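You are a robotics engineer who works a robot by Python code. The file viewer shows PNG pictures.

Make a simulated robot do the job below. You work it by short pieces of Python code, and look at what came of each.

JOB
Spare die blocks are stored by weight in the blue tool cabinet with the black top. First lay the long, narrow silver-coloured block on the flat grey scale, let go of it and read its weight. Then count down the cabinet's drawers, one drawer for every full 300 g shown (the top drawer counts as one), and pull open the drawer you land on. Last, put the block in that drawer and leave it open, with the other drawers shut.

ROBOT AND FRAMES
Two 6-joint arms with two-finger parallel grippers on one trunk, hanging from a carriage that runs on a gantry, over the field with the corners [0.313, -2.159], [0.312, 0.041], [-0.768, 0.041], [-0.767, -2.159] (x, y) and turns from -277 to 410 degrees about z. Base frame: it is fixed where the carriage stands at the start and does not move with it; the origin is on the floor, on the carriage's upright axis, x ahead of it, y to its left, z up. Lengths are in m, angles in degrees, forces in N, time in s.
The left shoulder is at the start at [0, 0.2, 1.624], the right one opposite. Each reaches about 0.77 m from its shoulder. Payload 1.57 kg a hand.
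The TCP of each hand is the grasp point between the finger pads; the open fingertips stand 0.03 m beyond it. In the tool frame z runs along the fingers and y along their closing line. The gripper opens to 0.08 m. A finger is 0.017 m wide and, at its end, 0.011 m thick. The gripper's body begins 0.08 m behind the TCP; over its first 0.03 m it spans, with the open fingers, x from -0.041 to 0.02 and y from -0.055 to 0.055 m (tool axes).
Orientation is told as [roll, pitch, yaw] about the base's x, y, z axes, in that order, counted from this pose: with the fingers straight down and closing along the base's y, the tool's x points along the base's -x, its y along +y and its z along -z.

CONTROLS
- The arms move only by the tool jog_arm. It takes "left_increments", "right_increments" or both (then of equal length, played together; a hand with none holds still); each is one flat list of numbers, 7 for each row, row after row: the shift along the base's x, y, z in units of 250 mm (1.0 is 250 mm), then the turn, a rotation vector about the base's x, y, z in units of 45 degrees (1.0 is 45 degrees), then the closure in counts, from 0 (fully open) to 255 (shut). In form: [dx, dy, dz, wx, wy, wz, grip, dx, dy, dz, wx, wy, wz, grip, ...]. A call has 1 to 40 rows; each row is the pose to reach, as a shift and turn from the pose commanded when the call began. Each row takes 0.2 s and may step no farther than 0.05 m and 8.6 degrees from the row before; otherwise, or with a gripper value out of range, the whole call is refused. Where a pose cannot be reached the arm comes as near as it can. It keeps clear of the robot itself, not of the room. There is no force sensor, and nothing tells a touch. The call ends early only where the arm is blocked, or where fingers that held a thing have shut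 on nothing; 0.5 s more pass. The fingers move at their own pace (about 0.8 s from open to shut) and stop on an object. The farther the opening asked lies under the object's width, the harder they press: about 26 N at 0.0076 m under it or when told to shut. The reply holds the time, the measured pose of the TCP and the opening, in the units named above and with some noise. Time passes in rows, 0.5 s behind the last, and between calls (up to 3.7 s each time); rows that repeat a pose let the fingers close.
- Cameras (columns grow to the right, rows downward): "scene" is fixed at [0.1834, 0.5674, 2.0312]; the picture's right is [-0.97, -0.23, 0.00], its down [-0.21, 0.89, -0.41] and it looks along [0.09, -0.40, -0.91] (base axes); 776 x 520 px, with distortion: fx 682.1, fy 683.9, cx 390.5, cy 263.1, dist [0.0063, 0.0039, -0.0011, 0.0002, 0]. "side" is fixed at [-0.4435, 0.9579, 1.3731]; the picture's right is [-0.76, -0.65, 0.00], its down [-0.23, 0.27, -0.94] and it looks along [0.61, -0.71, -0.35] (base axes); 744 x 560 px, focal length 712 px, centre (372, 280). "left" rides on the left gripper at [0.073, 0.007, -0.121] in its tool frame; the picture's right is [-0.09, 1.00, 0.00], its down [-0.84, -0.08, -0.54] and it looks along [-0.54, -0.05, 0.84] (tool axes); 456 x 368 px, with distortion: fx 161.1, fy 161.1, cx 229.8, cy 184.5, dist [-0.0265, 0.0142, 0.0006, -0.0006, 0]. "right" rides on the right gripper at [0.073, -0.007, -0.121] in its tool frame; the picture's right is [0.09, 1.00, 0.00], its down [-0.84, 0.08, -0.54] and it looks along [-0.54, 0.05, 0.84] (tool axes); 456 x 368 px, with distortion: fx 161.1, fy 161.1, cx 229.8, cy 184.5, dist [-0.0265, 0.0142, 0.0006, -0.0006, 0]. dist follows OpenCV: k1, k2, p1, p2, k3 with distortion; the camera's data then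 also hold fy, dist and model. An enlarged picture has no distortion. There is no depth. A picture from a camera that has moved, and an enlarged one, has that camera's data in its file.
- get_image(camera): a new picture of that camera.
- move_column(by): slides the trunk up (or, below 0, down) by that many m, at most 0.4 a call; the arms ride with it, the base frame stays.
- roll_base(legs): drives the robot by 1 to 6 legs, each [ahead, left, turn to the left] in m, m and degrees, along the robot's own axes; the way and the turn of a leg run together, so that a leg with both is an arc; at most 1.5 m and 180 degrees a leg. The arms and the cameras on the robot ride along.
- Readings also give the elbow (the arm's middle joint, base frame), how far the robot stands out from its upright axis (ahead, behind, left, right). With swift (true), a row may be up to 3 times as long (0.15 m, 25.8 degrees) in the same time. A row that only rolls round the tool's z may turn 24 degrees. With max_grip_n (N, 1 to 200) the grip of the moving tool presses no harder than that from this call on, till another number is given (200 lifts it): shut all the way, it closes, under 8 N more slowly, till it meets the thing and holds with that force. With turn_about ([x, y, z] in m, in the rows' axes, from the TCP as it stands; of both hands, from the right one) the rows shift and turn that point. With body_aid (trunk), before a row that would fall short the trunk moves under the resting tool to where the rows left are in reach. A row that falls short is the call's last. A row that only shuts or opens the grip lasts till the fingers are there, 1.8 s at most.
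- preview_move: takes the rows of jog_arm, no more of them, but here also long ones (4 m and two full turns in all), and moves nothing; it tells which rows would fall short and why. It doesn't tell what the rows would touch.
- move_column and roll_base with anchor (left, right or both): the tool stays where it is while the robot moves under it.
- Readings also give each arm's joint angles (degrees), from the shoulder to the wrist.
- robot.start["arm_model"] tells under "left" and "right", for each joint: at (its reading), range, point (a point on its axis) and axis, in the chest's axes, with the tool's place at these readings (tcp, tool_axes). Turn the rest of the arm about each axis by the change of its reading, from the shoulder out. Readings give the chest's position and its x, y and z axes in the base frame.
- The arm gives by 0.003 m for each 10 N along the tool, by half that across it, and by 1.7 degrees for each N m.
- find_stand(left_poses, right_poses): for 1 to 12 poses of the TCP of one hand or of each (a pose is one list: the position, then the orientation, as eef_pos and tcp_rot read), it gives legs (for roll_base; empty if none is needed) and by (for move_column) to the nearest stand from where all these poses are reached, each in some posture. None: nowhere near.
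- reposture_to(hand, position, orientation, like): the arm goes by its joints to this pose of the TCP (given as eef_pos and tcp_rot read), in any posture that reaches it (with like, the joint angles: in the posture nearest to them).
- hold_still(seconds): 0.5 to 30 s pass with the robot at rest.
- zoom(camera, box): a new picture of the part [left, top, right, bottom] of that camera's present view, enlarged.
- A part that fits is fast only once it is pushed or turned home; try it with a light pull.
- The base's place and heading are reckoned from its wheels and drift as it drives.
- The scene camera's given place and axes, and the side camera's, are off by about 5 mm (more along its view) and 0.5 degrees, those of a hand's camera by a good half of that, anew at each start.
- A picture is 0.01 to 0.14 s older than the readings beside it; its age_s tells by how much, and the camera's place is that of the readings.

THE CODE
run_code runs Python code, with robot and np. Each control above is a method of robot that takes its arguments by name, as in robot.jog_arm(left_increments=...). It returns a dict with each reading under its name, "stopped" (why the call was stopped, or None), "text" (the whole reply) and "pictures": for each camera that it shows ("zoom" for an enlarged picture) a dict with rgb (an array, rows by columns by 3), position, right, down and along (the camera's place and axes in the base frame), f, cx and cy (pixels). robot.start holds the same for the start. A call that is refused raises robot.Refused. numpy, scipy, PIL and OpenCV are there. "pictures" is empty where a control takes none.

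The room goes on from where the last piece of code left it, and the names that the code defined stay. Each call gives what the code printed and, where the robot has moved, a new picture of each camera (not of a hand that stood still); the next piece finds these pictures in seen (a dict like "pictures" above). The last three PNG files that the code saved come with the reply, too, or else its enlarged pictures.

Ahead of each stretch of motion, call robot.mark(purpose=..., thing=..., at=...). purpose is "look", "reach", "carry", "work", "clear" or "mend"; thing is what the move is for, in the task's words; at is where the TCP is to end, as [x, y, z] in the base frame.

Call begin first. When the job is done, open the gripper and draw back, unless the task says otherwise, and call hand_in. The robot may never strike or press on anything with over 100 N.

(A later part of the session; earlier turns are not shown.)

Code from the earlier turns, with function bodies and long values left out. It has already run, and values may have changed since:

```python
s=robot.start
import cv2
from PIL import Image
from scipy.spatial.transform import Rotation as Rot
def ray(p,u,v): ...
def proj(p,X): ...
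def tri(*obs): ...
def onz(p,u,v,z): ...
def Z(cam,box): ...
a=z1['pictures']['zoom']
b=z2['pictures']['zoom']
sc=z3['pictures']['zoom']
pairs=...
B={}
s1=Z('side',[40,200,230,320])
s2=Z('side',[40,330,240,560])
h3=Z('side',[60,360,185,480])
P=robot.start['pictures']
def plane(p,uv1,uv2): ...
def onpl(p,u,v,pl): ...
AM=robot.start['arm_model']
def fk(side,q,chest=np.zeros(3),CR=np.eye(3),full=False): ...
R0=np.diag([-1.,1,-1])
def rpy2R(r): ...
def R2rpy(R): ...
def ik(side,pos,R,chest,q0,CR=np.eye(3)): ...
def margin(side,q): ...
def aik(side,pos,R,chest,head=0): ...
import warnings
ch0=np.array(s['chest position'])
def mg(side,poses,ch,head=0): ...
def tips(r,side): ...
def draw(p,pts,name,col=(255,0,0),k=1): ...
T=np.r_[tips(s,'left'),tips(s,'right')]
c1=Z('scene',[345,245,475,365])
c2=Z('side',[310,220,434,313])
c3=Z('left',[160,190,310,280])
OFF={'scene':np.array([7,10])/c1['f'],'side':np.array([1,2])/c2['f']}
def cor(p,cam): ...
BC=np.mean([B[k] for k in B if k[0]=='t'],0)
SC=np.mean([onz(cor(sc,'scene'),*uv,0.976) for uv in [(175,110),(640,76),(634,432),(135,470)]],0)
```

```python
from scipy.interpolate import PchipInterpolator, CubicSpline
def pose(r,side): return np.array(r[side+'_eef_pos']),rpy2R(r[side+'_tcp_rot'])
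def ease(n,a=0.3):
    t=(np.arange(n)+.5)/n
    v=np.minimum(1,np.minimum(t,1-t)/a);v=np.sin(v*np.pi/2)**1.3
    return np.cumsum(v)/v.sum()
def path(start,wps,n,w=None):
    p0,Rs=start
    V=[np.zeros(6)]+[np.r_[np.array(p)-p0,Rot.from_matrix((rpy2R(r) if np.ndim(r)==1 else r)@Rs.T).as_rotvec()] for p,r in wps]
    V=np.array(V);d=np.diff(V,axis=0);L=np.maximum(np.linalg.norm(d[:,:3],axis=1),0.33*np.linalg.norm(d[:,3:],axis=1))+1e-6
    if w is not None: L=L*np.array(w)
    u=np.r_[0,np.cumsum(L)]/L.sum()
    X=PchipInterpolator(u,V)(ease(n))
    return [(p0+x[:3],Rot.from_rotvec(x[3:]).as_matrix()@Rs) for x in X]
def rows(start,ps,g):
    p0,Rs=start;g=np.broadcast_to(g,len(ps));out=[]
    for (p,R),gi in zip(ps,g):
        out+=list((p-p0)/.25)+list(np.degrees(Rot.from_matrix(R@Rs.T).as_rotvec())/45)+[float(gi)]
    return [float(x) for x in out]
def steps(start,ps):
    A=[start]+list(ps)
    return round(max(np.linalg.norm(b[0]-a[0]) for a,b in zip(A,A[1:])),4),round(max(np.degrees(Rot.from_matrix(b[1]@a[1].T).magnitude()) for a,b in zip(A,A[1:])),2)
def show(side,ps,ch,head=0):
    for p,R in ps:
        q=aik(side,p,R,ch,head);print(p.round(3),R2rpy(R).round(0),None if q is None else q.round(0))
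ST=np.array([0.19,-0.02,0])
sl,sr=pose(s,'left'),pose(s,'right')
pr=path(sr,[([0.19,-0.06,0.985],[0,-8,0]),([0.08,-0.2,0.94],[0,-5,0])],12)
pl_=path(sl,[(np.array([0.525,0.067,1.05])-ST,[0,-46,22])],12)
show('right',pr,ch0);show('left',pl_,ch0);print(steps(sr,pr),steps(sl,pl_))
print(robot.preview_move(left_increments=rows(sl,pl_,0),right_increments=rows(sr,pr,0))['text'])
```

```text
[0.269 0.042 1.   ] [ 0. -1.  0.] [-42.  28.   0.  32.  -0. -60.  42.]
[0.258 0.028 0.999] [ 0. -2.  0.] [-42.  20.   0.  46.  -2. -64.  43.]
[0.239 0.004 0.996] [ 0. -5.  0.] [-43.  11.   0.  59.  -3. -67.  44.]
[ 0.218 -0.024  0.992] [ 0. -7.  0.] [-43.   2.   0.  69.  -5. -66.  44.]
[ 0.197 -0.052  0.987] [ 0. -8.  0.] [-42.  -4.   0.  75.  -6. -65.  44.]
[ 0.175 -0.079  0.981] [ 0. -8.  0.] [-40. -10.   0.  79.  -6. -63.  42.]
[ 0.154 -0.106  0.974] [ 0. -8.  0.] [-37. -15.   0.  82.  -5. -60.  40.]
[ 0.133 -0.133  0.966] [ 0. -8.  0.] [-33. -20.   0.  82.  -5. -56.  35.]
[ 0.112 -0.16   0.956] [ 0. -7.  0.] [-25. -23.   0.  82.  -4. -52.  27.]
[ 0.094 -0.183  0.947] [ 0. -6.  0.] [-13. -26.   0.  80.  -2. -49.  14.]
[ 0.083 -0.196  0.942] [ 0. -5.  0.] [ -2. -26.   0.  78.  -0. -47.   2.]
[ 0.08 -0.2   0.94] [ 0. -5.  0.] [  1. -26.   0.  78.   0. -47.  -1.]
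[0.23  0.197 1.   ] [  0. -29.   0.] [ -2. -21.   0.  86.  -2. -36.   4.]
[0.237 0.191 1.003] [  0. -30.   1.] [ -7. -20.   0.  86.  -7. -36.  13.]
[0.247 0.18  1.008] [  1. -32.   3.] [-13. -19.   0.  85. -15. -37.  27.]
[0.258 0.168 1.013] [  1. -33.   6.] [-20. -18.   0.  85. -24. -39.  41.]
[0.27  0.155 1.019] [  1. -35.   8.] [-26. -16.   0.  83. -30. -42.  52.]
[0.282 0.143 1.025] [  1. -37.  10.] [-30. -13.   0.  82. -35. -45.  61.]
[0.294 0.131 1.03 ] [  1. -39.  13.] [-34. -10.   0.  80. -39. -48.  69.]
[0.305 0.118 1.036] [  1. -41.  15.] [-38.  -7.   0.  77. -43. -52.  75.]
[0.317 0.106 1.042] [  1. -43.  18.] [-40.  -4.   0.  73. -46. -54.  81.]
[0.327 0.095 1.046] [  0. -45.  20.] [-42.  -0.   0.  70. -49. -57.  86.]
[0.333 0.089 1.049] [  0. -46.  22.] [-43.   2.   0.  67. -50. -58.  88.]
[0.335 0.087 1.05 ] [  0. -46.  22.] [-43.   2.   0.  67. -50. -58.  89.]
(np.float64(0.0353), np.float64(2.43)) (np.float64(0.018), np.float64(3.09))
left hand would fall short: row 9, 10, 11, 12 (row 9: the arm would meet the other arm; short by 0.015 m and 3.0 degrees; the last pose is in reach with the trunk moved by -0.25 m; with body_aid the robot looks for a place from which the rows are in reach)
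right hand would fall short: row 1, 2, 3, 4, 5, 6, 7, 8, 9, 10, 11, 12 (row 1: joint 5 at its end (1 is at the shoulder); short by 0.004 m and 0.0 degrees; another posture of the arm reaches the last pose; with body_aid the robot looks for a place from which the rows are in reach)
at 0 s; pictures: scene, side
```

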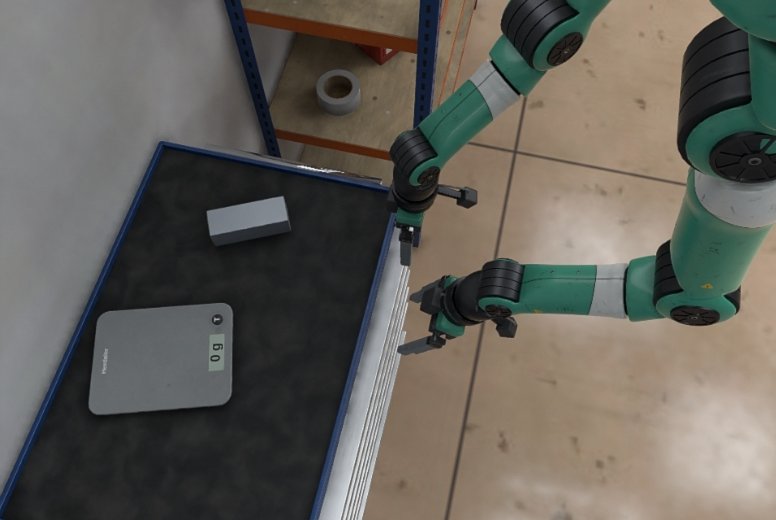

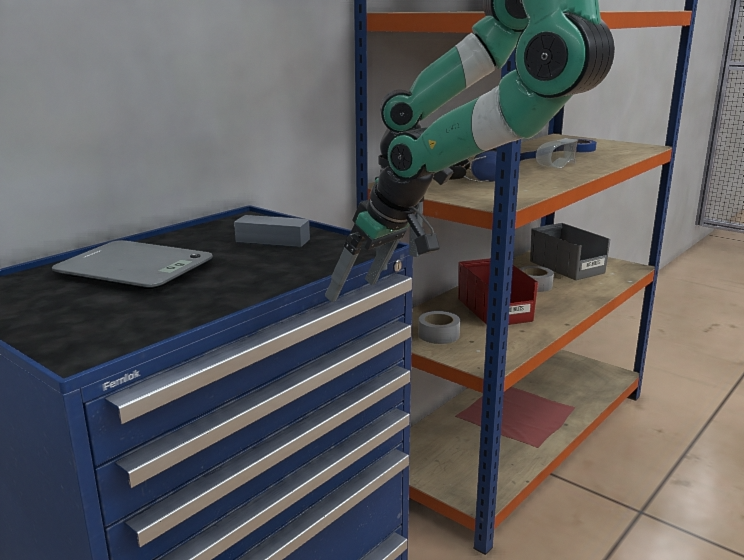

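```python
def jpath(side,r,qs,n,w=None):
    q0=np.array(r[side+'_joint angles'],float);ch=np.array(r['chest position']);CR=np.array(r['chest axes']).T
    Q=np.array([q0]+[np.array(q,float) for q in qs]);L=np.abs(np.diff(Q,axis=0)).max(1)
    if w is not None: L=L*np.array(w)
    u=np.r_[0,np.cumsum(L)]/L.sum();e=ease(n)
    st=pose(r,side);dp=st[0]-fk(side,q0,ch,CR)[0]
    out=[]
    for t in e:
        p,R=fk(side,PchipInterpolator(u,Q)(t),ch,CR);out.append((p+dp*(1-t),R))
    return out
pr=jpath('right',s,[[-30,10,0,53,0,-48,30],[0,-24,0,74,0,-44,0]],12)
pl_=path(sl,[(np.array([0.53,0.083,1.048])-ST,[0,-43,12])],12)
show('right',pr,ch0);show('left',pl_,ch0);print(steps(sr,pr),steps(sl,pl_))
print(robot.preview_move(left_increments=rows(sl,pl_,0),right_increments=rows(sr,pr,0))['text'])
ch1=ch0+ST
ap=path((np.array([0.53,0.083,1.048]),rpy2R([0,-43,12])),[([.545,.078,1.025],[0,-39,23]),([.548,.078,.994],[0,-34,26])],8)
show('left',ap,ch1)
```

```text
[0.274 0.047 1.   ] [ 1. -1. -0.] [-42.  31.   0.  27.   0. -56.  42.]
[0.283 0.047 0.998] [ 3. -3. -0.] [-41.  29.   0.  30.   0. -55.  41.]
[0.294 0.041 0.996] [ 5. -6. -0.] [-39.  25.   0.  36.   0. -53.  39.]
[0.302 0.023 0.991] [ 7. -9. -1.] [-36.  20.   0.  43.   0. -51.  36.]
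[ 0.301 -0.004  0.984] [  8. -12.  -1.] [-33.  14.   0.  49.   0. -49.  33.]
[ 0.289 -0.038  0.974] [  7. -13.  -1.] [-29.   8.   0.  55.   0. -48.  29.]
[ 0.268 -0.078  0.963] [  6. -14.  -1.] [-24.   2.   0.  60.   0. -47.  24.]
[ 0.236 -0.12   0.952] [  4. -13.  -1.] [-18.  -5.   0.  64.   0. -46.  18.]
[ 0.189 -0.16   0.942] [  2. -11.  -0.] [-12. -12.   0.  69.   0. -45.  12.]
[ 0.137 -0.186  0.935] [ 1. -9. -0.] [ -5. -19.   0.  72.   0. -44.   5.]
[ 0.1   -0.197  0.932] [ 0. -7. -0.] [ -1. -23.   0.  74.   0. -44.   1.]
[ 0.09  -0.199  0.932] [ 0. -6. -0.] [ -0. -24.   0.  74.   0. -44.   0.]
[0.23  0.197 1.   ] [  0. -29.   0.] [ -2. -21.   0.  86.  -2. -36.   3.]
[0.237 0.192 1.003] [  0. -30.   1.] [ -5. -20.   0.  86.  -5. -36.   9.]
[0.247 0.183 1.008] [  0. -31.   2.] [-10. -19.   0.  86. -11. -36.  19.]
[0.26  0.172 1.013] [  0. -33.   3.] [-15. -18.   0.  85. -17. -37.  29.]
[0.272 0.162 1.018] [  0. -34.   4.] [-19. -16.   0.  84. -22. -39.  37.]
[0.284 0.151 1.024] [  1. -36.   6.] [-23. -14.   0.  83. -27. -40.  45.]
[0.297 0.14  1.029] [  0. -37.   7.] [-26. -12.   0.  82. -31. -42.  51.]
[0.309 0.13  1.034] [  0. -39.   8.] [-29. -10.   0.  80. -34. -44.  57.]
[0.321 0.119 1.04 ] [  0. -41.  10.] [-31.  -7.   0.  78. -38. -45.  62.]
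[0.332 0.11  1.044] [  0. -42.  11.] [-33.  -5.   0.  77. -40. -46.  66.]
[0.338 0.104 1.047] [  0. -43.  12.] [-34.  -4.   0.  75. -42. -47.  68.]
[0.34  0.103 1.048] [ -0. -43.  12.] [-34.  -3.   0.  75. -42. -47.  69.]
(np.float64(0.0618), np.float64(4.16)) (np.float64(0.0171), np.float64(2.07))
every row is in reach
[0.531 0.083 1.048] [ -0. -43.  13.] [-35.  -3.   0.  74. -43. -48.  70.]
[0.535 0.081 1.046] [ -0. -43.  15.] [-35.  -1.   0.  72. -43. -50.  73.]
[0.539 0.079 1.041] [ -0. -42.  18.] [-36.   2.   0.  68. -44. -51.  77.]
[0.542 0.078 1.034] [ -0. -40.  21.] [-36.   5.   0.  63. -43. -52.  79.]
[0.545 0.078 1.025] [ -0. -39.  23.] [-35.   8.   0.  58. -43. -52.  82.]
[0.547 0.078 1.012] [  0. -37.  25.] [-34.  11.   0.  51. -42. -50.  84.]
[0.548 0.078 0.998] [ -0. -35.  26.] [-33.  15.   0.  43. -42. -46.  86.]
[0.548 0.078 0.994] [  0. -34.  26.] [-33.  16.   0.  40. -43. -45.  87.]
at 0 s; pictures: scene, side
```

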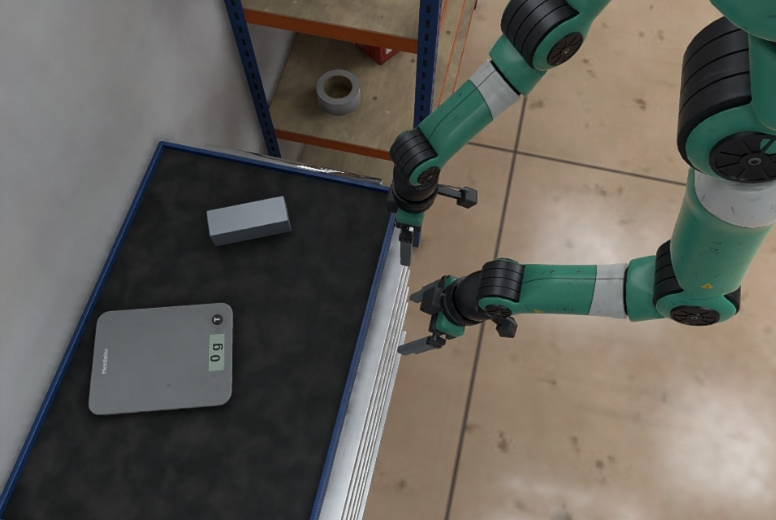

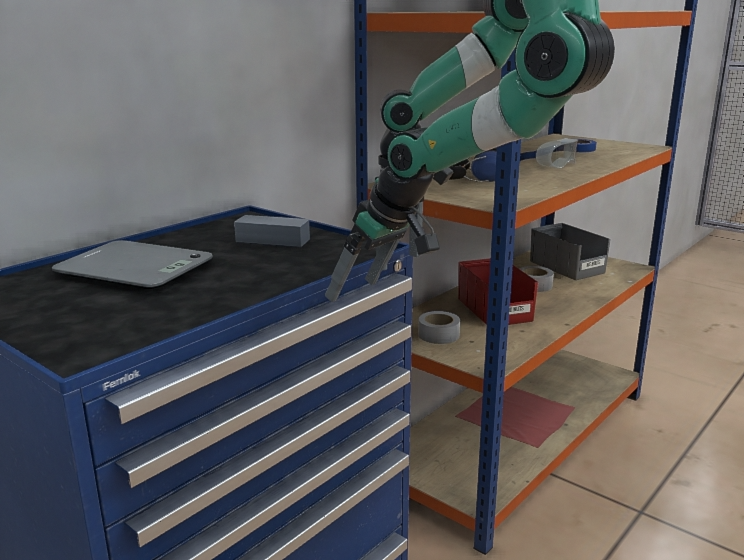

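```python
pr=jpath('right',s,[[-37,15,0,35,0,-50,37],[-15,-18,0,62,0,-42,15]],13)
pl_=path(sl,[([0.27,0.17,1.035],[0,-37,4]),(np.array([0.53,0.083,1.048])-ST,[0,-43,12])],13)
show('right',pr,ch0);show('left',pl_,ch0);print(steps(sr,pr),steps(sl,pl_))
print(robot.preview_move(left_increments=rows(sl,pl_,0),right_increments=rows(sr,pr,0))['text'])
```

```text
[0.27  0.044 0.997] [ 0. -0. -0.] [-42.  31.   0.  26.   0. -57.  42.]
[0.262 0.033 0.987] [ 0. -0. -0.] [-42.  28.   0.  27.   0. -56.  42.]
[0.249 0.014 0.971] [-0.  0. -0.] [-41.  25.   0.  29.   0. -54.  41.]
[ 0.233 -0.011  0.953] [-0.  0. -0.] [-39.  20.   0.  32.   0. -52.  39.]
[ 0.216 -0.036  0.938] [-0.  0. -0.] [-37.  15.   0.  36.   0. -51.  37.]
[ 0.198 -0.061  0.926] [ 0. -0. -0.] [-35.  10.   0.  40.   0. -49.  35.]
[ 0.179 -0.087  0.916] [ 0. -0. -0.] [-32.   5.   0.  43.   0. -48.  32.]
[ 0.16  -0.111  0.909] [ 0. -1. -0.] [-29.  -1.   0.  47.   0. -46.  29.]
[ 0.138 -0.134  0.905] [ 0. -1. -0.] [-25.  -6.   0.  52.   0. -45.  25.]
[ 0.116 -0.154  0.904] [ 0. -1. -0.] [-21. -11.   0.  56.   0. -44.  21.]
[ 0.098 -0.168  0.905] [ 1. -2. -0.] [-18. -15.   0.  59.   0. -43.  18.]
[ 0.086 -0.175  0.907] [ 1. -2. -0.] [-16. -17.   0.  61.   0. -42.  16.]
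[ 0.083 -0.177  0.907] [ 1. -2. -0.] [-15. -18.   0.  62.   0. -42.  15.]
[0.23  0.198 1.001] [  0. -29.   0.] [ -1. -21.   0.  86.  -1. -36.   3.]
[0.235 0.195 1.007] [  0. -30.   1.] [ -3. -21.   0.  87.  -4. -36.   6.]
[0.244 0.189 1.016] [  0. -32.   1.] [ -7. -21.   0.  89.  -8. -35.  13.]
[0.255 0.182 1.026] [  0. -35.   2.] [-11. -21.   0.  90. -13. -36.  22.]
[0.266 0.173 1.033] [  0. -36.   4.] [-15. -20.   0.  90. -19. -36.  30.]
[0.277 0.164 1.037] [ -0. -38.   5.] [-19. -18.   0.  89. -24. -37.  38.]
[0.288 0.155 1.04 ] [ -0. -39.   6.] [-22. -16.   0.  87. -29. -39.  46.]
[0.3   0.144 1.043] [ -0. -40.   7.] [-26. -14.   0.  86. -33. -41.  52.]
[0.311 0.133 1.046] [ -0. -41.   9.] [-29. -11.   0.  83. -36. -43.  58.]
[0.323 0.121 1.047] [ -0. -42.  10.] [-31.  -8.   0.  80. -39. -45.  63.]
[0.333 0.111 1.048] [ -0. -43.  11.] [-33.  -5.   0.  77. -41. -46.  67.]
[0.339 0.105 1.048] [ -0. -43.  12.] [-34.  -4.   0.  75. -42. -47.  69.]
[0.34  0.103 1.048] [ -0. -43.  12.] [-34.  -3.   0.  75. -42. -47.  69.]
(np.float64(0.0341), np.float64(0.4)) (np.float64(0.0166), np.float64(2.48))
every row is in reach
at 0 s; pictures: scene, side
```

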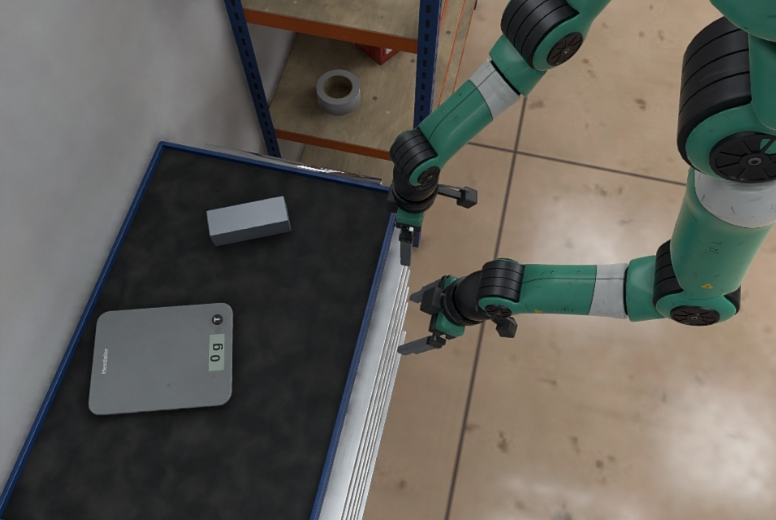

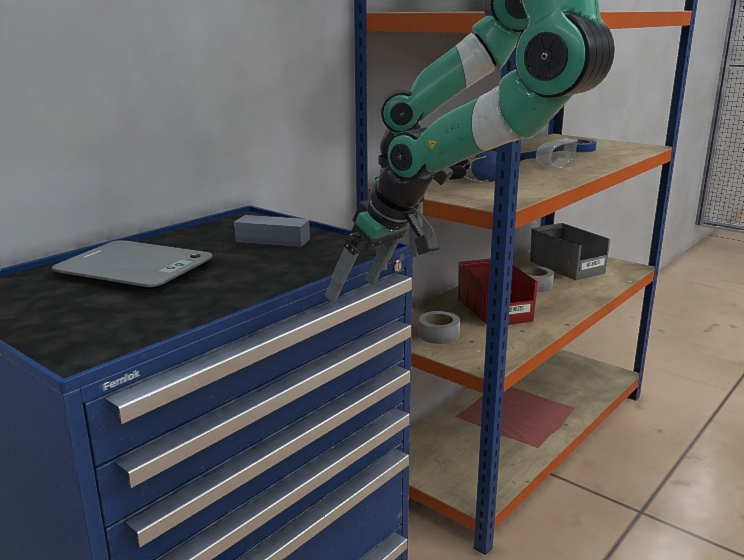

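```python
pr=jpath('right',s,[[-37,15,0,35,0,-50,37],[-6,-20,0,62,0,-42,6]],13)
rl,rr=rows(sl,pl_,0),rows(sr,pr,0)
t=robot.preview_move(left_increments=rl,right_increments=rr)['text'];print(t,pr[-1][0],steps(sr,pr))
assert 'every row' in t
robot.mark(purpose='reach',thing='long, narrow silver-coloured block',at=[0.53,0.083,1.048])
r=robot.jog_arm(left_increments=rl,right_increments=rr);print(r['text'])
assert r['stopped'] is None and r['left_eef_pos'][2]>1.04 and r['right_eef_pos'][0]<0.09
r=robot.roll_base(legs=[[0.19,-0.02,0]]);print(r['text'])
```

```text
every row is in reach [ 0.0607 -0.1923  0.9045] (np.float64(0.0364), np.float64(0.07))
time: 3.0
left_eef_pos: [0.3382, 0.1024, 1.0494]
left_tcp_rot: [0.0, -43.0, 12.0]
left_finger_gap: 0.0801
left_joint angles: [-34.2, -3.2, 0.0, 74.7, -42.2, -47.1, 68.9]
left_elbow: [0.0148, 0.1894, 1.3197]
right_eef_pos: [0.0607, -0.1933, 0.9041]
right_tcp_rot: [0.1, -0.2, 0.0]
right_finger_gap: 0.08
right_joint angles: [-6.1, -19.7, 0.0, 61.3, 0.1, -41.6, 6.0]
right_elbow: [-0.0711, -0.2027, 1.3267]
left joints allow a turn about the tool's z of: [240.0, -100.0]
right joints allow a turn about the tool's z of: [160.0, -180.0]
trunk travel left (down, up): [-0.623, 0.013]
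robot x, y, heading: [0.0021, 0.0016, 0.1]
stands out: [0.376, 0.137, 0.287, 0.269]
chest position: [0.0008, 0.001, 1.6227]
chest axes: [[1.0, 0.0, 0.0], [0.0, 1.0, -0.0001], [0.0, 0.0001, 1.0]]
time: 4.8
left_eef_pos: [0.5294, 0.0816, 1.0485]
left_tcp_rot: [0.1, -43.0, 11.7]
left_finger_gap: 0.0801
left_joint angles: [-34.1, -3.4, 0.0, 75.1, -42.0, -47.3, 68.7]
left_elbow: [0.2037, 0.1708, 1.3205]
right_eef_pos: [0.2507, -0.215, 0.9041]
right_tcp_rot: [0.0, 0.0, -0.3]
right_finger_gap: 0.08
right_joint angles: [-5.9, -19.5, 0.0, 61.2, 0.0, -41.6, 5.9]
right_elbow: [0.1175, -0.2267, 1.327]
trunk travel left (down, up): [-0.623, 0.013]
robot x, y, heading: [0.1913, -0.0205, -0.4]
stands out: [0.375, 0.136, 0.287, 0.269]
chest position: [0.1906, -0.0204, 1.6239]
chest axes: [[1.0, -0.004, 0.0], [0.004, 1.0, 0.0], [0.0, 0.0, 1.0]]
at 5 s; pictures: scene, right, left, side
```

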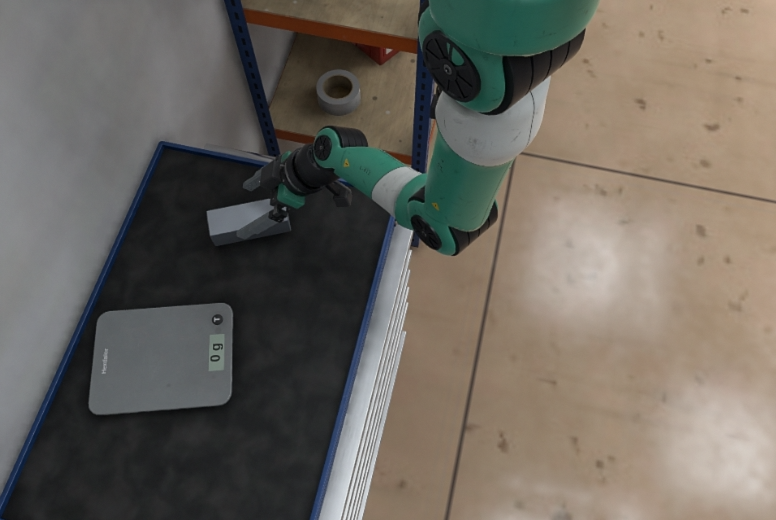

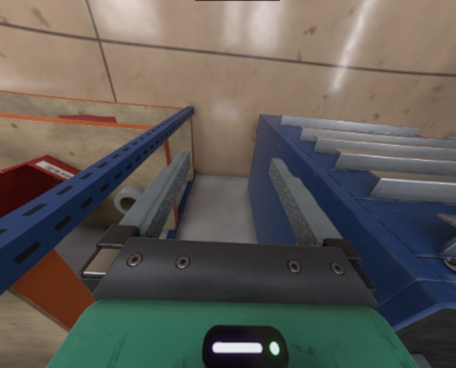

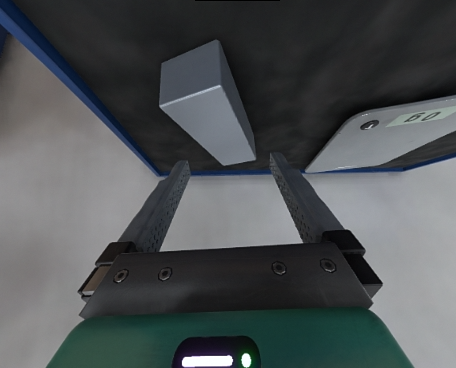

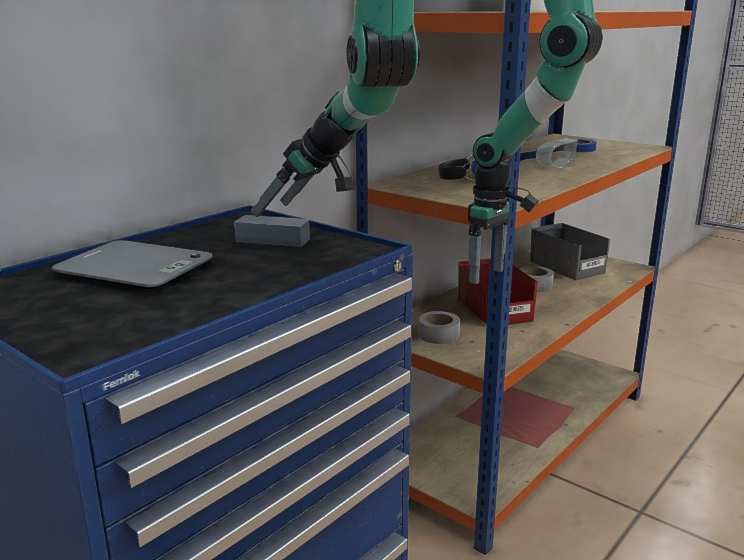

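```python
T=np.r_[tips(r,'left'),np.array(list(B.values()))]
c1=cor(Z('scene',[190,150,330,260]),'scene');c2=cor(Z('side',[215,165,339,258]),'side')
draw(c1,T,'c1.png');draw(c2,T,'c2.png')
c3=Z('left',[130,30,310,180]);draw(c3,T,'c3.png',k=2)
```

```text
at 5 s; pictures: c1.png, c2.png, c3.png
```

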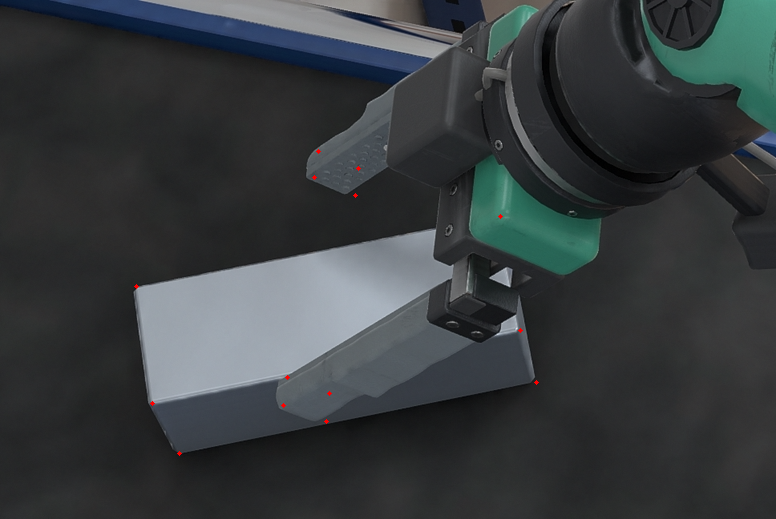

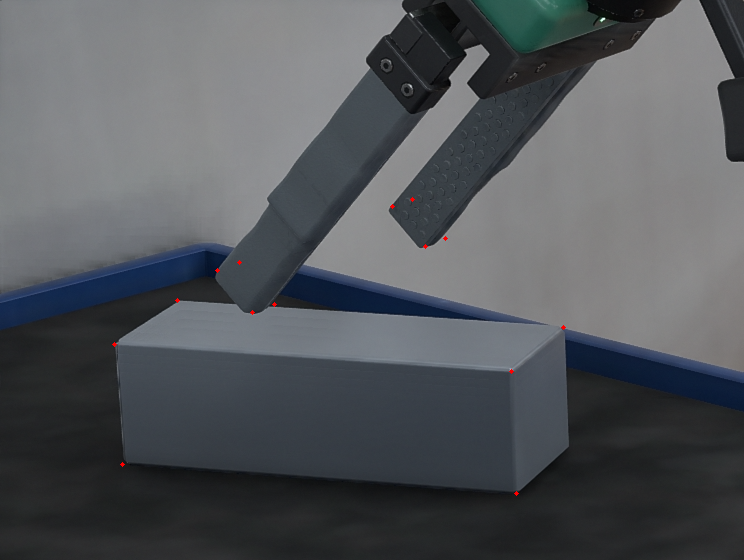

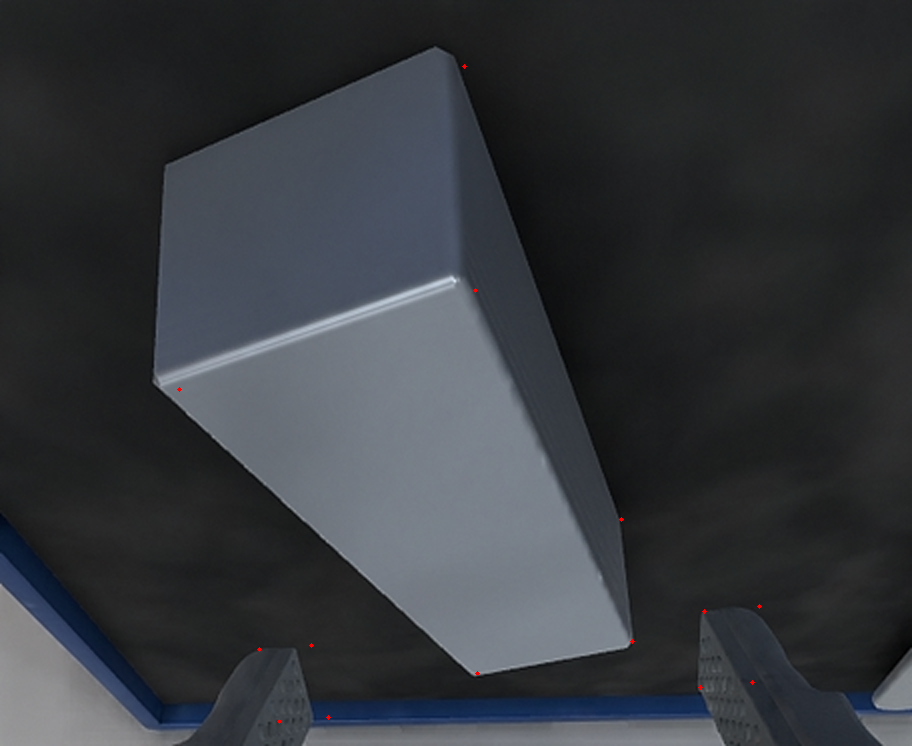

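```python
def L(rw,**k):
    t=robot.preview_move(left_increments=rw)['text']
    assert 'every row' in t,t
    r=robot.jog_arm(left_increments=rw,**k)
    print({k:r[k] for k in('stopped','time','left_eef_pos','left_tcp_rot','left_finger_gap','left_joint angles','chest position')})
    return r
st=pose(r,'left')
G=np.array([.546,.077,.993])
ps=path(st,[([.542,.077,1.025],[0,-39,24]),(G,[0,-34,26])],7)
ps+= [ps[-1]]
robot.mark(purpose='reach',thing='long, narrow silver-coloured block',at=list(G))
r=L(rows(st,ps,[0]*7+[255]))
Z('side',[215,175,339,268]);
```

```text
{'stopped': None, 'time': 7.6, 'left_eef_pos': [0.5467, 0.0781, 0.9922], 'left_tcp_rot': [-0.1, -34.0, 26.2], 'left_finger_gap': 0.0501, 'left_joint angles': [-32.7, 15.7, 0.0, 39.5, -42.9, -44.9, 87.6], 'chest position': [0.191, -0.0204, 1.6239]}
at 8 s; pictures: scene, left, side, 034_zoom.png
```

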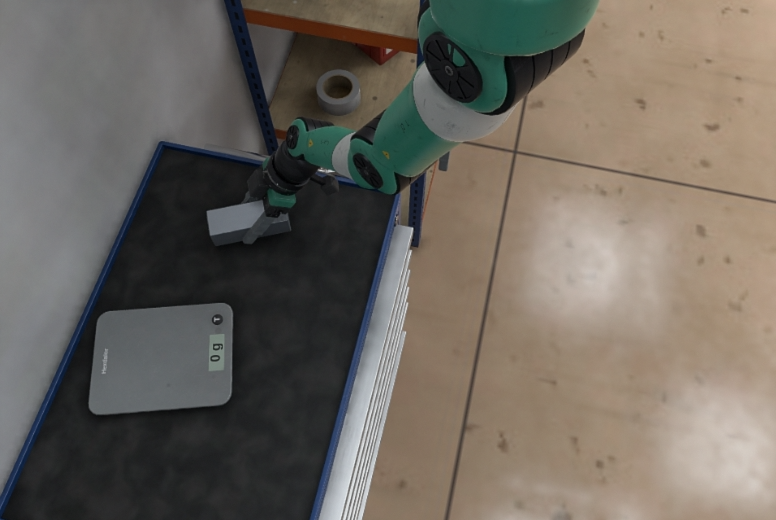

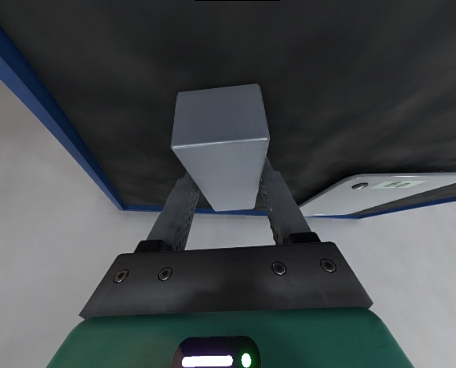

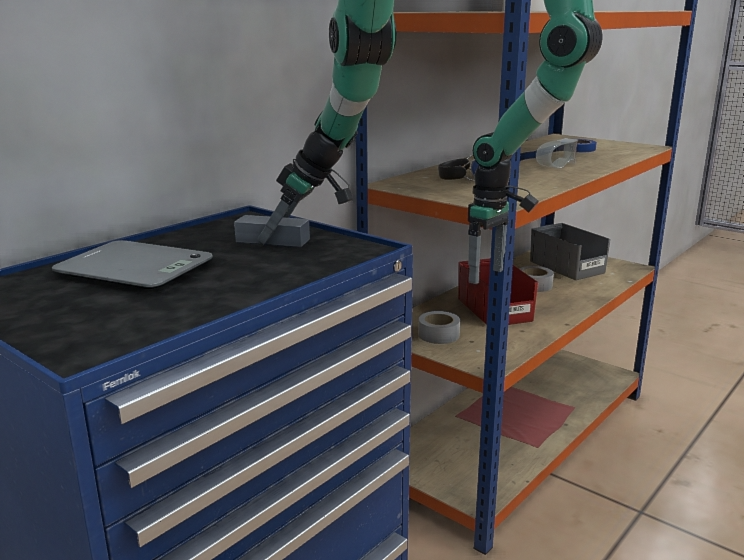

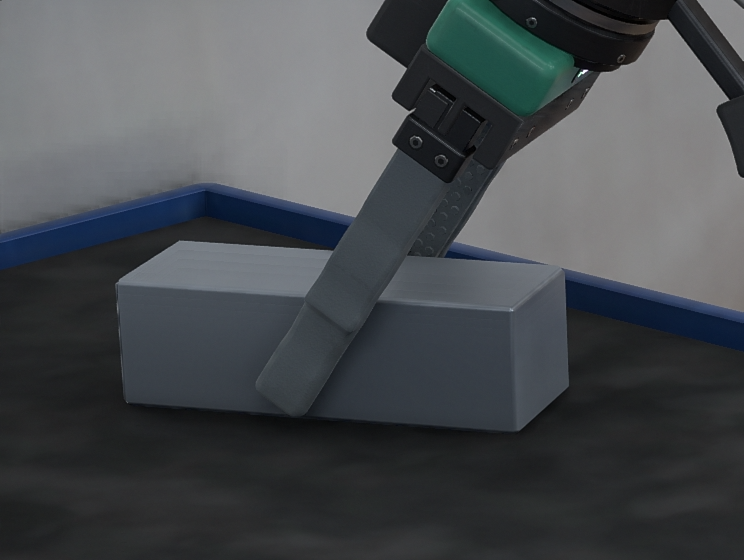

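```python
grip_img=seen['left']
st=pose(r,'left');ch=np.array(r['chest position'])
ps=path(st,[([.553,.085,1.03],[0,-38,23]),([.598,.2,1.05],[0,-39,20]),([.611,.32,1.046],[0,-35,18]),([.612,.344,1.024],[0,-34,18])],16)
show('left',ps,ch);print(steps(st,ps))
robot.mark(purpose='carry',thing='long, narrow silver-coloured block',at=[.612,.344,1.009])
r=L(rows(st,ps,255))
c2=cor(Z('side',[60,195,215,311]),'side')
```

```text
[0.547 0.078 0.995] [ -0. -34.  26.] [-33.  15.   0.  41. -43. -45.  87.]
[0.548 0.079 1.007] [ -0. -36.  25.] [-33.  12.   0.  48. -42. -48.  83.]
[0.551 0.083 1.025] [ -0. -38.  24.] [-33.   8.   0.  58. -41. -51.  78.]
[0.557 0.091 1.034] [ -0. -38.  22.] [-31.   7.   0.  62. -40. -51.  74.]
[0.567 0.11  1.041] [ -0. -39.  22.] [-26.   6.   0.  65. -38. -49.  68.]
[0.578 0.137 1.046] [ -0. -39.  21.] [-20.   5.   0.  67. -35. -46.  60.]
[0.589 0.166 1.049] [ -0. -39.  21.] [-13.   5.   0.  68. -31. -43.  51.]
[0.597 0.195 1.05 ] [ -0. -39.  20.] [ -7.   5.   0.  68. -26. -40.  42.]
[0.601 0.221 1.05 ] [  0. -39.  20.] [ -1.   6.   0.  68. -21. -38.  33.]
[0.605 0.248 1.049] [  0. -38.  19.] [  5.   7.   0.  66. -15. -37.  23.]
[0.608 0.276 1.049] [  0. -37.  18.] [ 11.   9.   0.  64.  -8. -37.  13.]
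[0.61  0.302 1.047] [  0. -36.  18.] [ 16.  11.   0.  61.  -3. -37.   4.]
[0.611 0.322 1.046] [ -0. -35.  18.] [ 19.  13.   0.  58.   1. -36.  -2.]
[0.612 0.335 1.035] [ -0. -34.  18.] [ 21.  17.   0.  50.   3. -33.  -6.]
[0.612 0.342 1.026] [ -0. -34.  18.] [ 22.  19.   0.  44.   5. -29.  -8.]
[0.612 0.344 1.024] [  0. -34.  18.] [ 23.  20.   0.  42.   6. -28.  -9.]
(np.float64(0.0318), np.float64(2.42))
{'stopped': None, 'time': 11.2, 'left_eef_pos': [0.6115, 0.3406, 1.0268], 'left_tcp_rot': [-0.1, -34.2, 17.7], 'left_finger_gap': 0.0501, 'left_joint angles': [22.9, 18.4, 0.0, 45.5, 5.8, -30.0, -9.1], 'chest position': [0.1908, -0.0206, 1.6238]}
at 11 s; pictures: scene, left, side, 038_zoom.png
```

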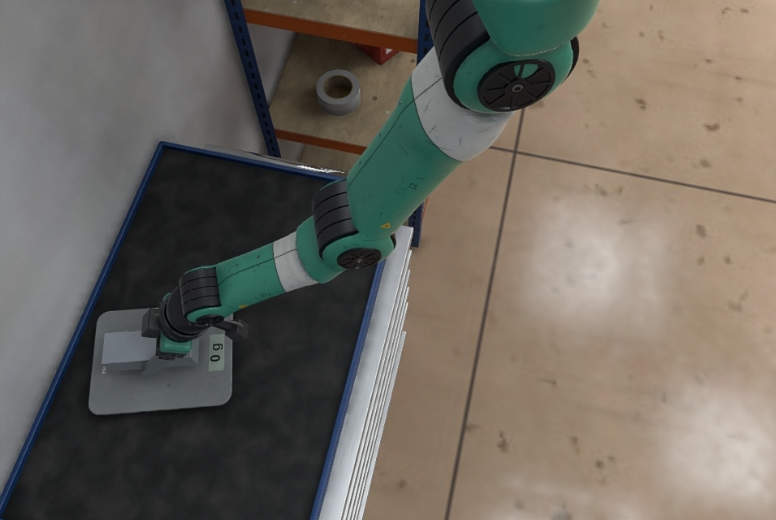

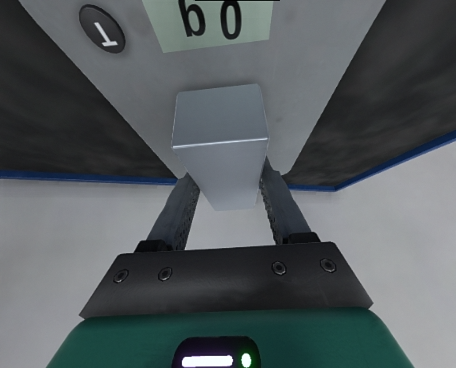

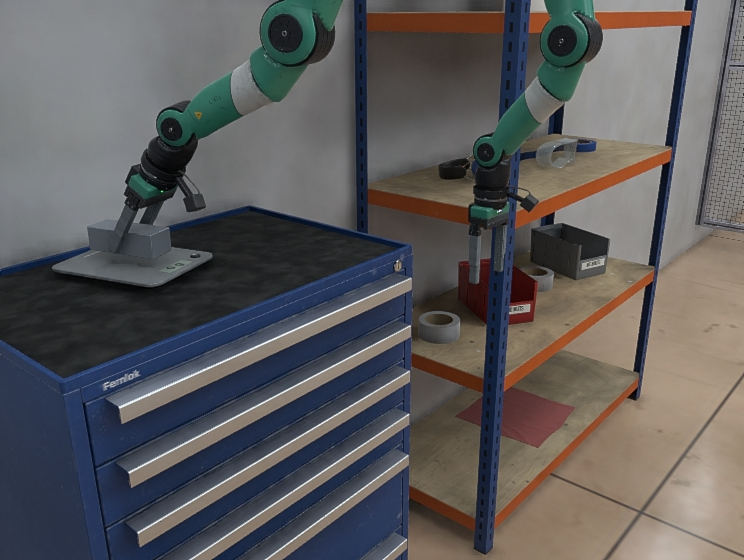

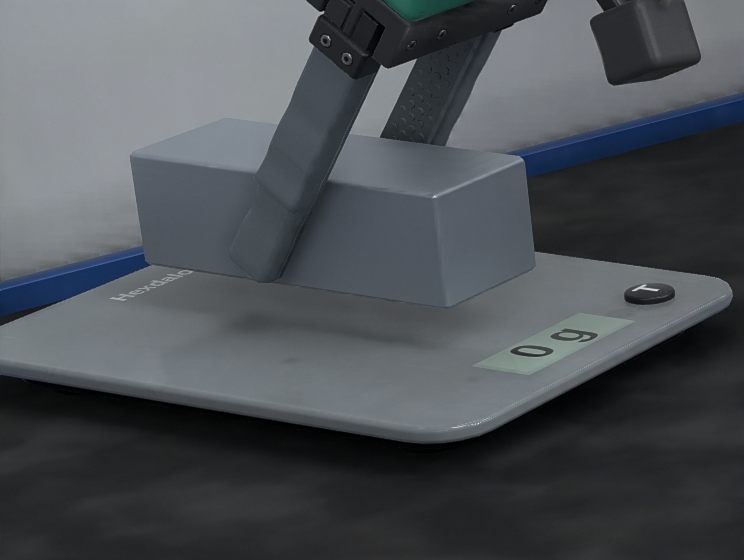

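```python
g=robot.get_image(camera='left');print(g.keys());print(g['text'])
def tcp_from_cam(n=4):
    ps=[];Rs=[]
    for i in range(n):
        p=robot.get_image(camera='left')['pictures']['left']
        C=np.array([p['right'],p['down'],p['along']]).T
        R=C@CT.T;ps.append(p['position']-R@cp);Rs.append(R)
    return np.mean(ps,0),Rot.from_matrix(Rs).mean().as_matrix()
p=P['left'];R=rpy2R(s['left_tcp_rot'])
CT=R.T@np.array([p['right'],p['down'],p['along']]).T;cp=R.T@(p['position']-s['left_eef_pos']);print(cp)
cp=np.array([.073,.007,-.121])
x=tcp_from_cam(2);print(x[0],R2rpy(x[1]))
print(grip_img['position'],seen['left']['position'],g['pictures']['left']['position'])
```

```text
dict_keys(['stopped', 'text', 'taken', 'pictures'])
taken
[ 0.0733  0.0075 -0.121 ]
[0.6101 0.3412 1.0268] [  0.0087 -34.1827  17.6991]
[0.4288 0.027  1.0518] [0.4857 0.3088 1.0859] [0.4857 0.3088 1.0859]
at 11 s; pictures: none, as the robot has not moved
```

```python
Gp,GR=np.array([0.5467,0.0781,0.9922]),rpy2R([-0.1,-34,26.2])
Bt=(np.array(list(B.values()))-Gp)@GR
p,R=pose(r,'left');Bw=Bt@R.T+p;print(Bw)
c2b=cor(Z('side',[60,195,215,311]),'side');draw(c2b,np.r_[Bw,tips(r,'left')],'c2.png')
c1=cor(Z('scene',[80,290,250,420]),'scene');draw(c1,np.r_[Bw,tips(r,'left')],'c1.png')
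lf=seen['left']
print(tri((lf,163,53),(c2b,588,313)),tri((lf,270,39),(c2b,473,365)))
print(tri((cor(sc,'scene'),559,189),(c2b,588,313)),tri((cor(sc,'scene'),555,315),(c2b,473,365)))
```

```text
[[0.6905 0.3393 1.0333]
 [0.5631 0.2993 1.0331]
 [0.549  0.3453 1.0322]
 [0.6761 0.3855 1.0319]
 [0.6756 0.3863 0.9925]
 [0.5482 0.3461 0.9928]]
(array([0.5495, 0.2893, 0.9746]), [0.0012, 0.0012]) (array([0.5298, 0.3496, 0.9756]), [0.0017, 0.0017])
(array([0.5524, 0.2913, 0.9743]), [0.0021, 0.0021]) (array([0.534 , 0.35  , 0.9753]), [0.0011, 0.0011])
at 11 s; pictures: c2.png, c1.png
```

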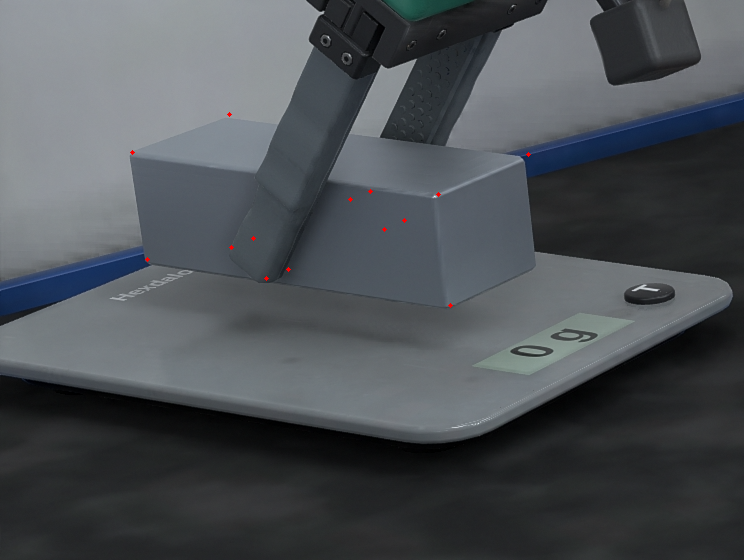

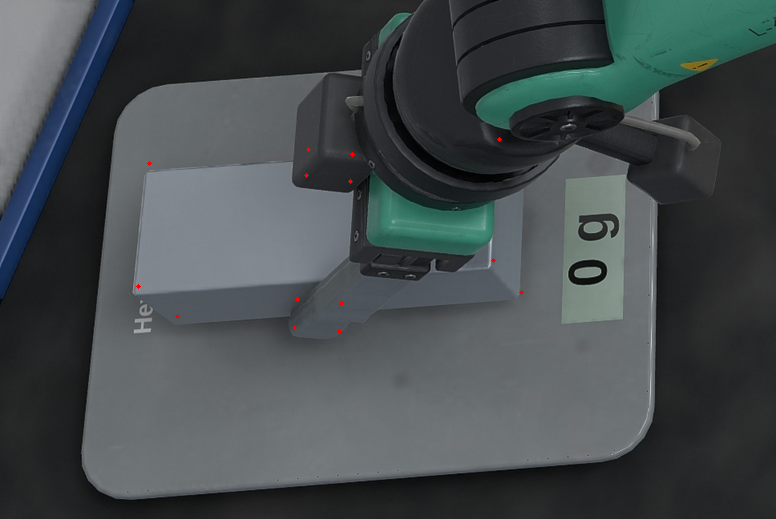

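```python
st=(np.array([.612,.344,1.025]),rpy2R([0,-34,18]))
ps=path(st,[([.612,.344,1.0082],[0,-34,18])],4)
r=L(rows(st,ps,255))
robot.mark(purpose='clear',thing='long, narrow silver-coloured block',at=[.612,.344,1.009])
r=L([0,0,0,0,0,0,0])
Z('scene',[80,290,250,420]);Z('side',[60,195,215,311]);
```

```text
{'stopped': None, 'time': 12.6, 'left_eef_pos': [0.6116, 0.343, 1.0112], 'left_tcp_rot': [0.0, -34.1, 17.8], 'left_finger_gap': 0.0501, 'left_joint angles': [22.9, 23.5, 0.0, 31.5, 7.7, -21.2, -11.3], 'chest position': [0.1909, -0.0205, 1.624]}
{'stopped': None, 'time': 13.5, 'left_eef_pos': [0.612, 0.3426, 1.0092], 'left_tcp_rot': [0.0, -34.1, 17.8], 'left_finger_gap': 0.0801, 'left_joint angles': [22.9, 24.4, 0.0, 29.2, 8.2, -19.8, -11.8], 'chest position': [0.191, -0.0204, 1.6238]}
at 14 s; pictures: scene, left, side, 049_zoom.png, 050_zoom.png
```

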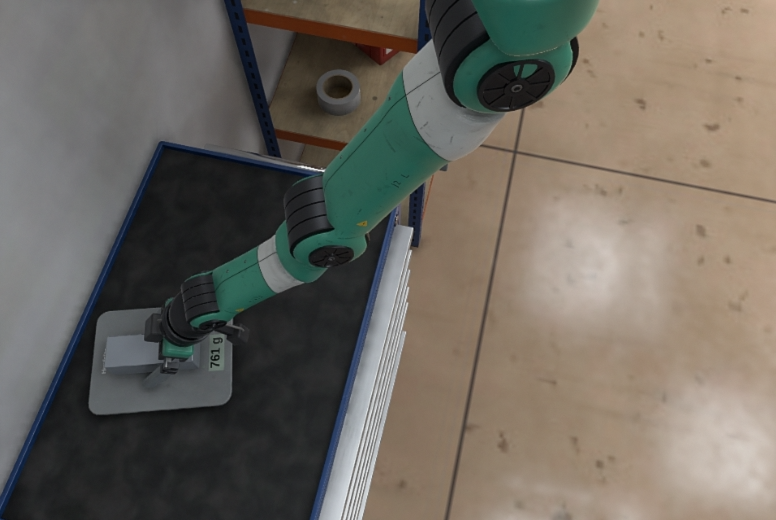

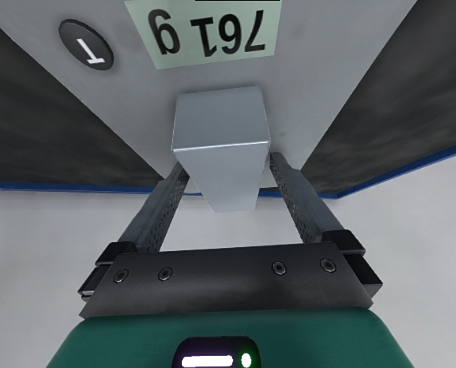

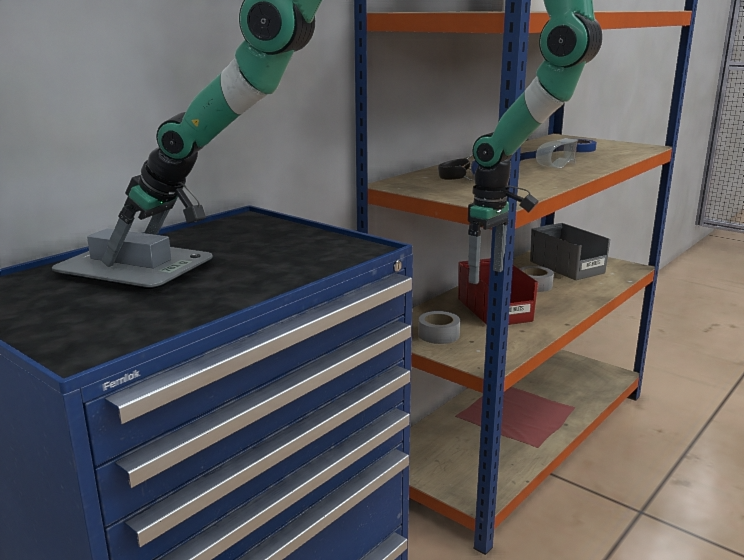

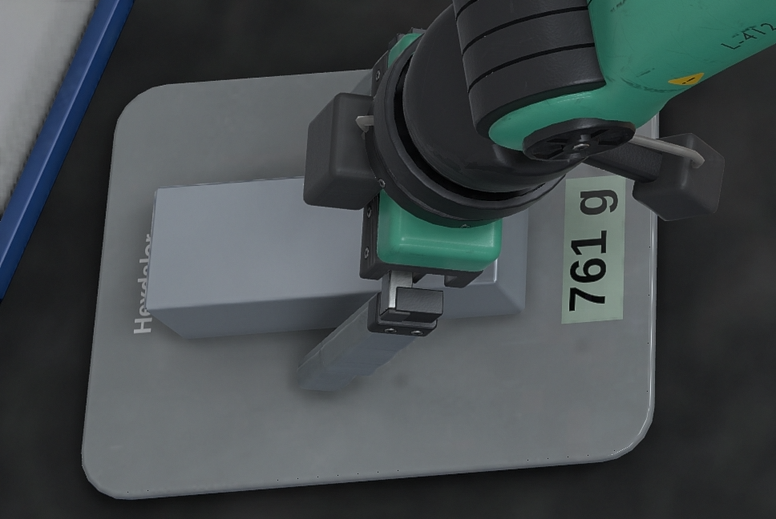

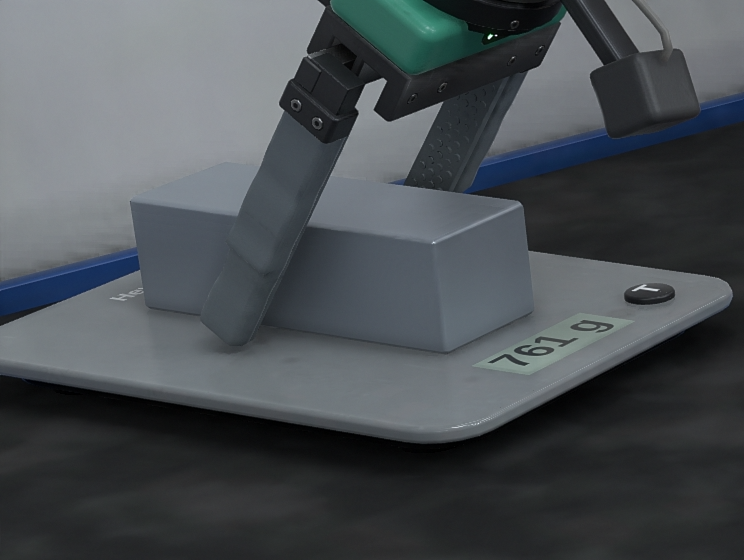

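```python
r_scale=r
H=cor(h3,'side');S2=cor(s2,'side')
ypl=(np.array([0,0.584,0]),np.array([0,1.,0]))
for uv in[(291,178),(357,220),(367,298),(336,478),(400,521),(190,205),(240,492)]: print(uv,onpl(H,*uv,ypl))
for uv in[(280,323),(314,346),(319,384)]: print(uv,onpl(S2,*uv,ypl))
RH=np.array([[0,-1,0],[0,0,-1],[1,0,0]],float).T
print(np.linalg.det(RH),R2rpy(RH))
ch2=np.array([0.115,-0.0204,1.225])
show('left',[(np.array([x,0.23,0.82]),RH) for x in(0.27,0.22,0.15,0.1,0.05,0.02,0)],ch2)
ch=np.array(r['chest position'])
st=pose(r,'left')
ps=path(st,[([.575,.331,1.066],[0,-42,18])],6);show('left',ps,ch)
qa=aik('left',*ps[-1],ch)
for zt in(1.12,1.16,1.22):
    qb=aik('left',np.array([0.29,0.23,zt]),RH,ch);print(qb)
    for t in np.linspace(0,1,9):
        p,R=fk('left',qa+(qb-qa)*t,ch)
        tp=[p+R@np.array([x,y,.03]) for x in(-.0085,.0085) for y in(-.051,.051)]
        print(p.round(3),'tip',round(min(v[2] for v in tp),3),'cam',(p+R@cp).round(3))
```

```text
(291, 178) [0.3071 0.584  0.926 ]
(357, 220) [0.2753 0.584  0.9256]
(367, 298) [0.2759 0.584  0.902 ]
(336, 478) [0.3073 0.584  0.832 ]
(400, 521) [0.2755 0.584  0.8328]
(190, 205) [0.3676 0.584  0.8948]
(240, 492) [0.3657 0.584  0.8007]
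(280, 323) [0.3068 0.584  0.8319]
(314, 346) [0.2744 0.584  0.8326]
(319, 384) [0.2749 0.584  0.8089]
1.0 [-90.   0.  90.]
[0.27 0.23 0.82] [-90.   0.  90.] [-36. -53.   0.  96.  45.  57.  62.]
[0.22 0.23 0.82] [-90.   0.  90.] [-23. -57.   0.  92.  27.  58.  75.]
[0.15 0.23 0.82] [-90.   0.  90.] [-15. -62.   0.  83.  16.  70.  84.]
[0.1  0.23 0.82] [-90.   0.  90.] [-12. -63.   0.  73.  12.  80.  88.]
[0.05 0.23 0.82] [-90.   0.  90.] [-10. -62.   0.  60.  10.  92.  90.]
[0.02 0.23 0.82] [-90.   0.  90.] [ -9. -60.   0.  49.   9. 101.  92.]
[0.   0.23 0.82] [-90.   0.  90.] [ -8. -57.   0.  38.   9. 109.  93.]
[0.609 0.342 1.013] [  0. -35.  18.] [ 23.  21.   0.  36.   7. -23. -10.]
[0.602 0.339 1.025] [  0. -36.  18.] [ 23.  15.   0.  49.   6. -28. -10.]
[0.593 0.337 1.038] [  0. -38.  18.] [ 23.  10.   0.  58.   6. -31.  -9.]
[0.585 0.334 1.05 ] [  0. -40.  18.] [ 23.   6.   0.  66.   6. -33.  -9.]
[0.578 0.332 1.062] [  0. -41.  18.] [ 24.   3.   0.  72.   7. -34. -10.]
[0.575 0.331 1.066] [  0. -42.  18.] [ 24.   2.   0.  74.   7. -34. -10.]
[-21.9636 -35.2623   0.      46.1962  22.3301  79.8683  85.8673]
[0.575 0.331 1.066] tip 1.038 cam [0.444 0.296 1.107]
[0.566 0.288 1.05 ] tip 1.016 cam [0.434 0.246 1.077]
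[0.546 0.252 1.04 ] tip 0.999 cam [0.415 0.201 1.055]
[0.515 0.223 1.036] tip 0.988 cam [0.387 0.165 1.043]
[0.477 0.205 1.038] tip 0.986 cam [0.352 0.139 1.04 ]
[0.433 0.197 1.047] tip 0.992 cam [0.311 0.125 1.045]
[0.386 0.199 1.064] tip 1.008 cam [0.266 0.124 1.06 ]
[0.337 0.211 1.088] tip 1.033 cam [0.218 0.135 1.083]
[0.29 0.23 1.12] tip 1.069 cam [0.169 0.157 1.113]
[-21.9636 -46.1597   0.      68.7642  23.5979  69.1163  81.1488]
[0.575 0.331 1.066] tip 1.038 cam [0.444 0.296 1.107]
[0.563 0.286 1.056] tip 1.021 cam [0.43  0.244 1.082]
[0.54  0.248 1.051] tip 1.01 cam [0.408 0.2   1.066]
[0.508 0.219 1.053] tip 1.006 cam [0.378 0.163 1.059]
[0.469 0.201 1.062] tip 1.01 cam [0.342 0.138 1.061]
[0.426 0.193 1.076] tip 1.021 cam [0.302 0.125 1.072]
[0.38  0.196 1.097] tip 1.042 cam [0.258 0.124 1.092]
[0.334 0.209 1.125] tip 1.071 cam [0.214 0.135 1.119]
[0.29 0.23 1.16] tip 1.109 cam [0.169 0.157 1.153]
[-21.9636 -57.8007   0.      91.5119  25.8646  59.0209  75.9883]
[0.575 0.331 1.066] tip 1.038 cam [0.444 0.296 1.107]
[0.559 0.284 1.061] tip 1.027 cam [0.426 0.243 1.087]
[0.532 0.244 1.063] tip 1.023 cam [0.399 0.198 1.077]
[0.498 0.215 1.073] tip 1.026 cam [0.367 0.162 1.077]
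[0.457 0.196 1.09 ] tip 1.038 cam [0.329 0.137 1.087]
[0.414 0.189 1.113] tip 1.058 cam [0.289 0.124 1.107]
[0.371 0.194 1.142] tip 1.087 cam [0.248 0.124 1.135]
[0.328 0.208 1.178] tip 1.124 cam [0.207 0.135 1.171]
[0.29 0.23 1.22] tip 1.169 cam [0.169 0.157 1.213]
at 14 s; pictures: none, as the robot has not moved
```

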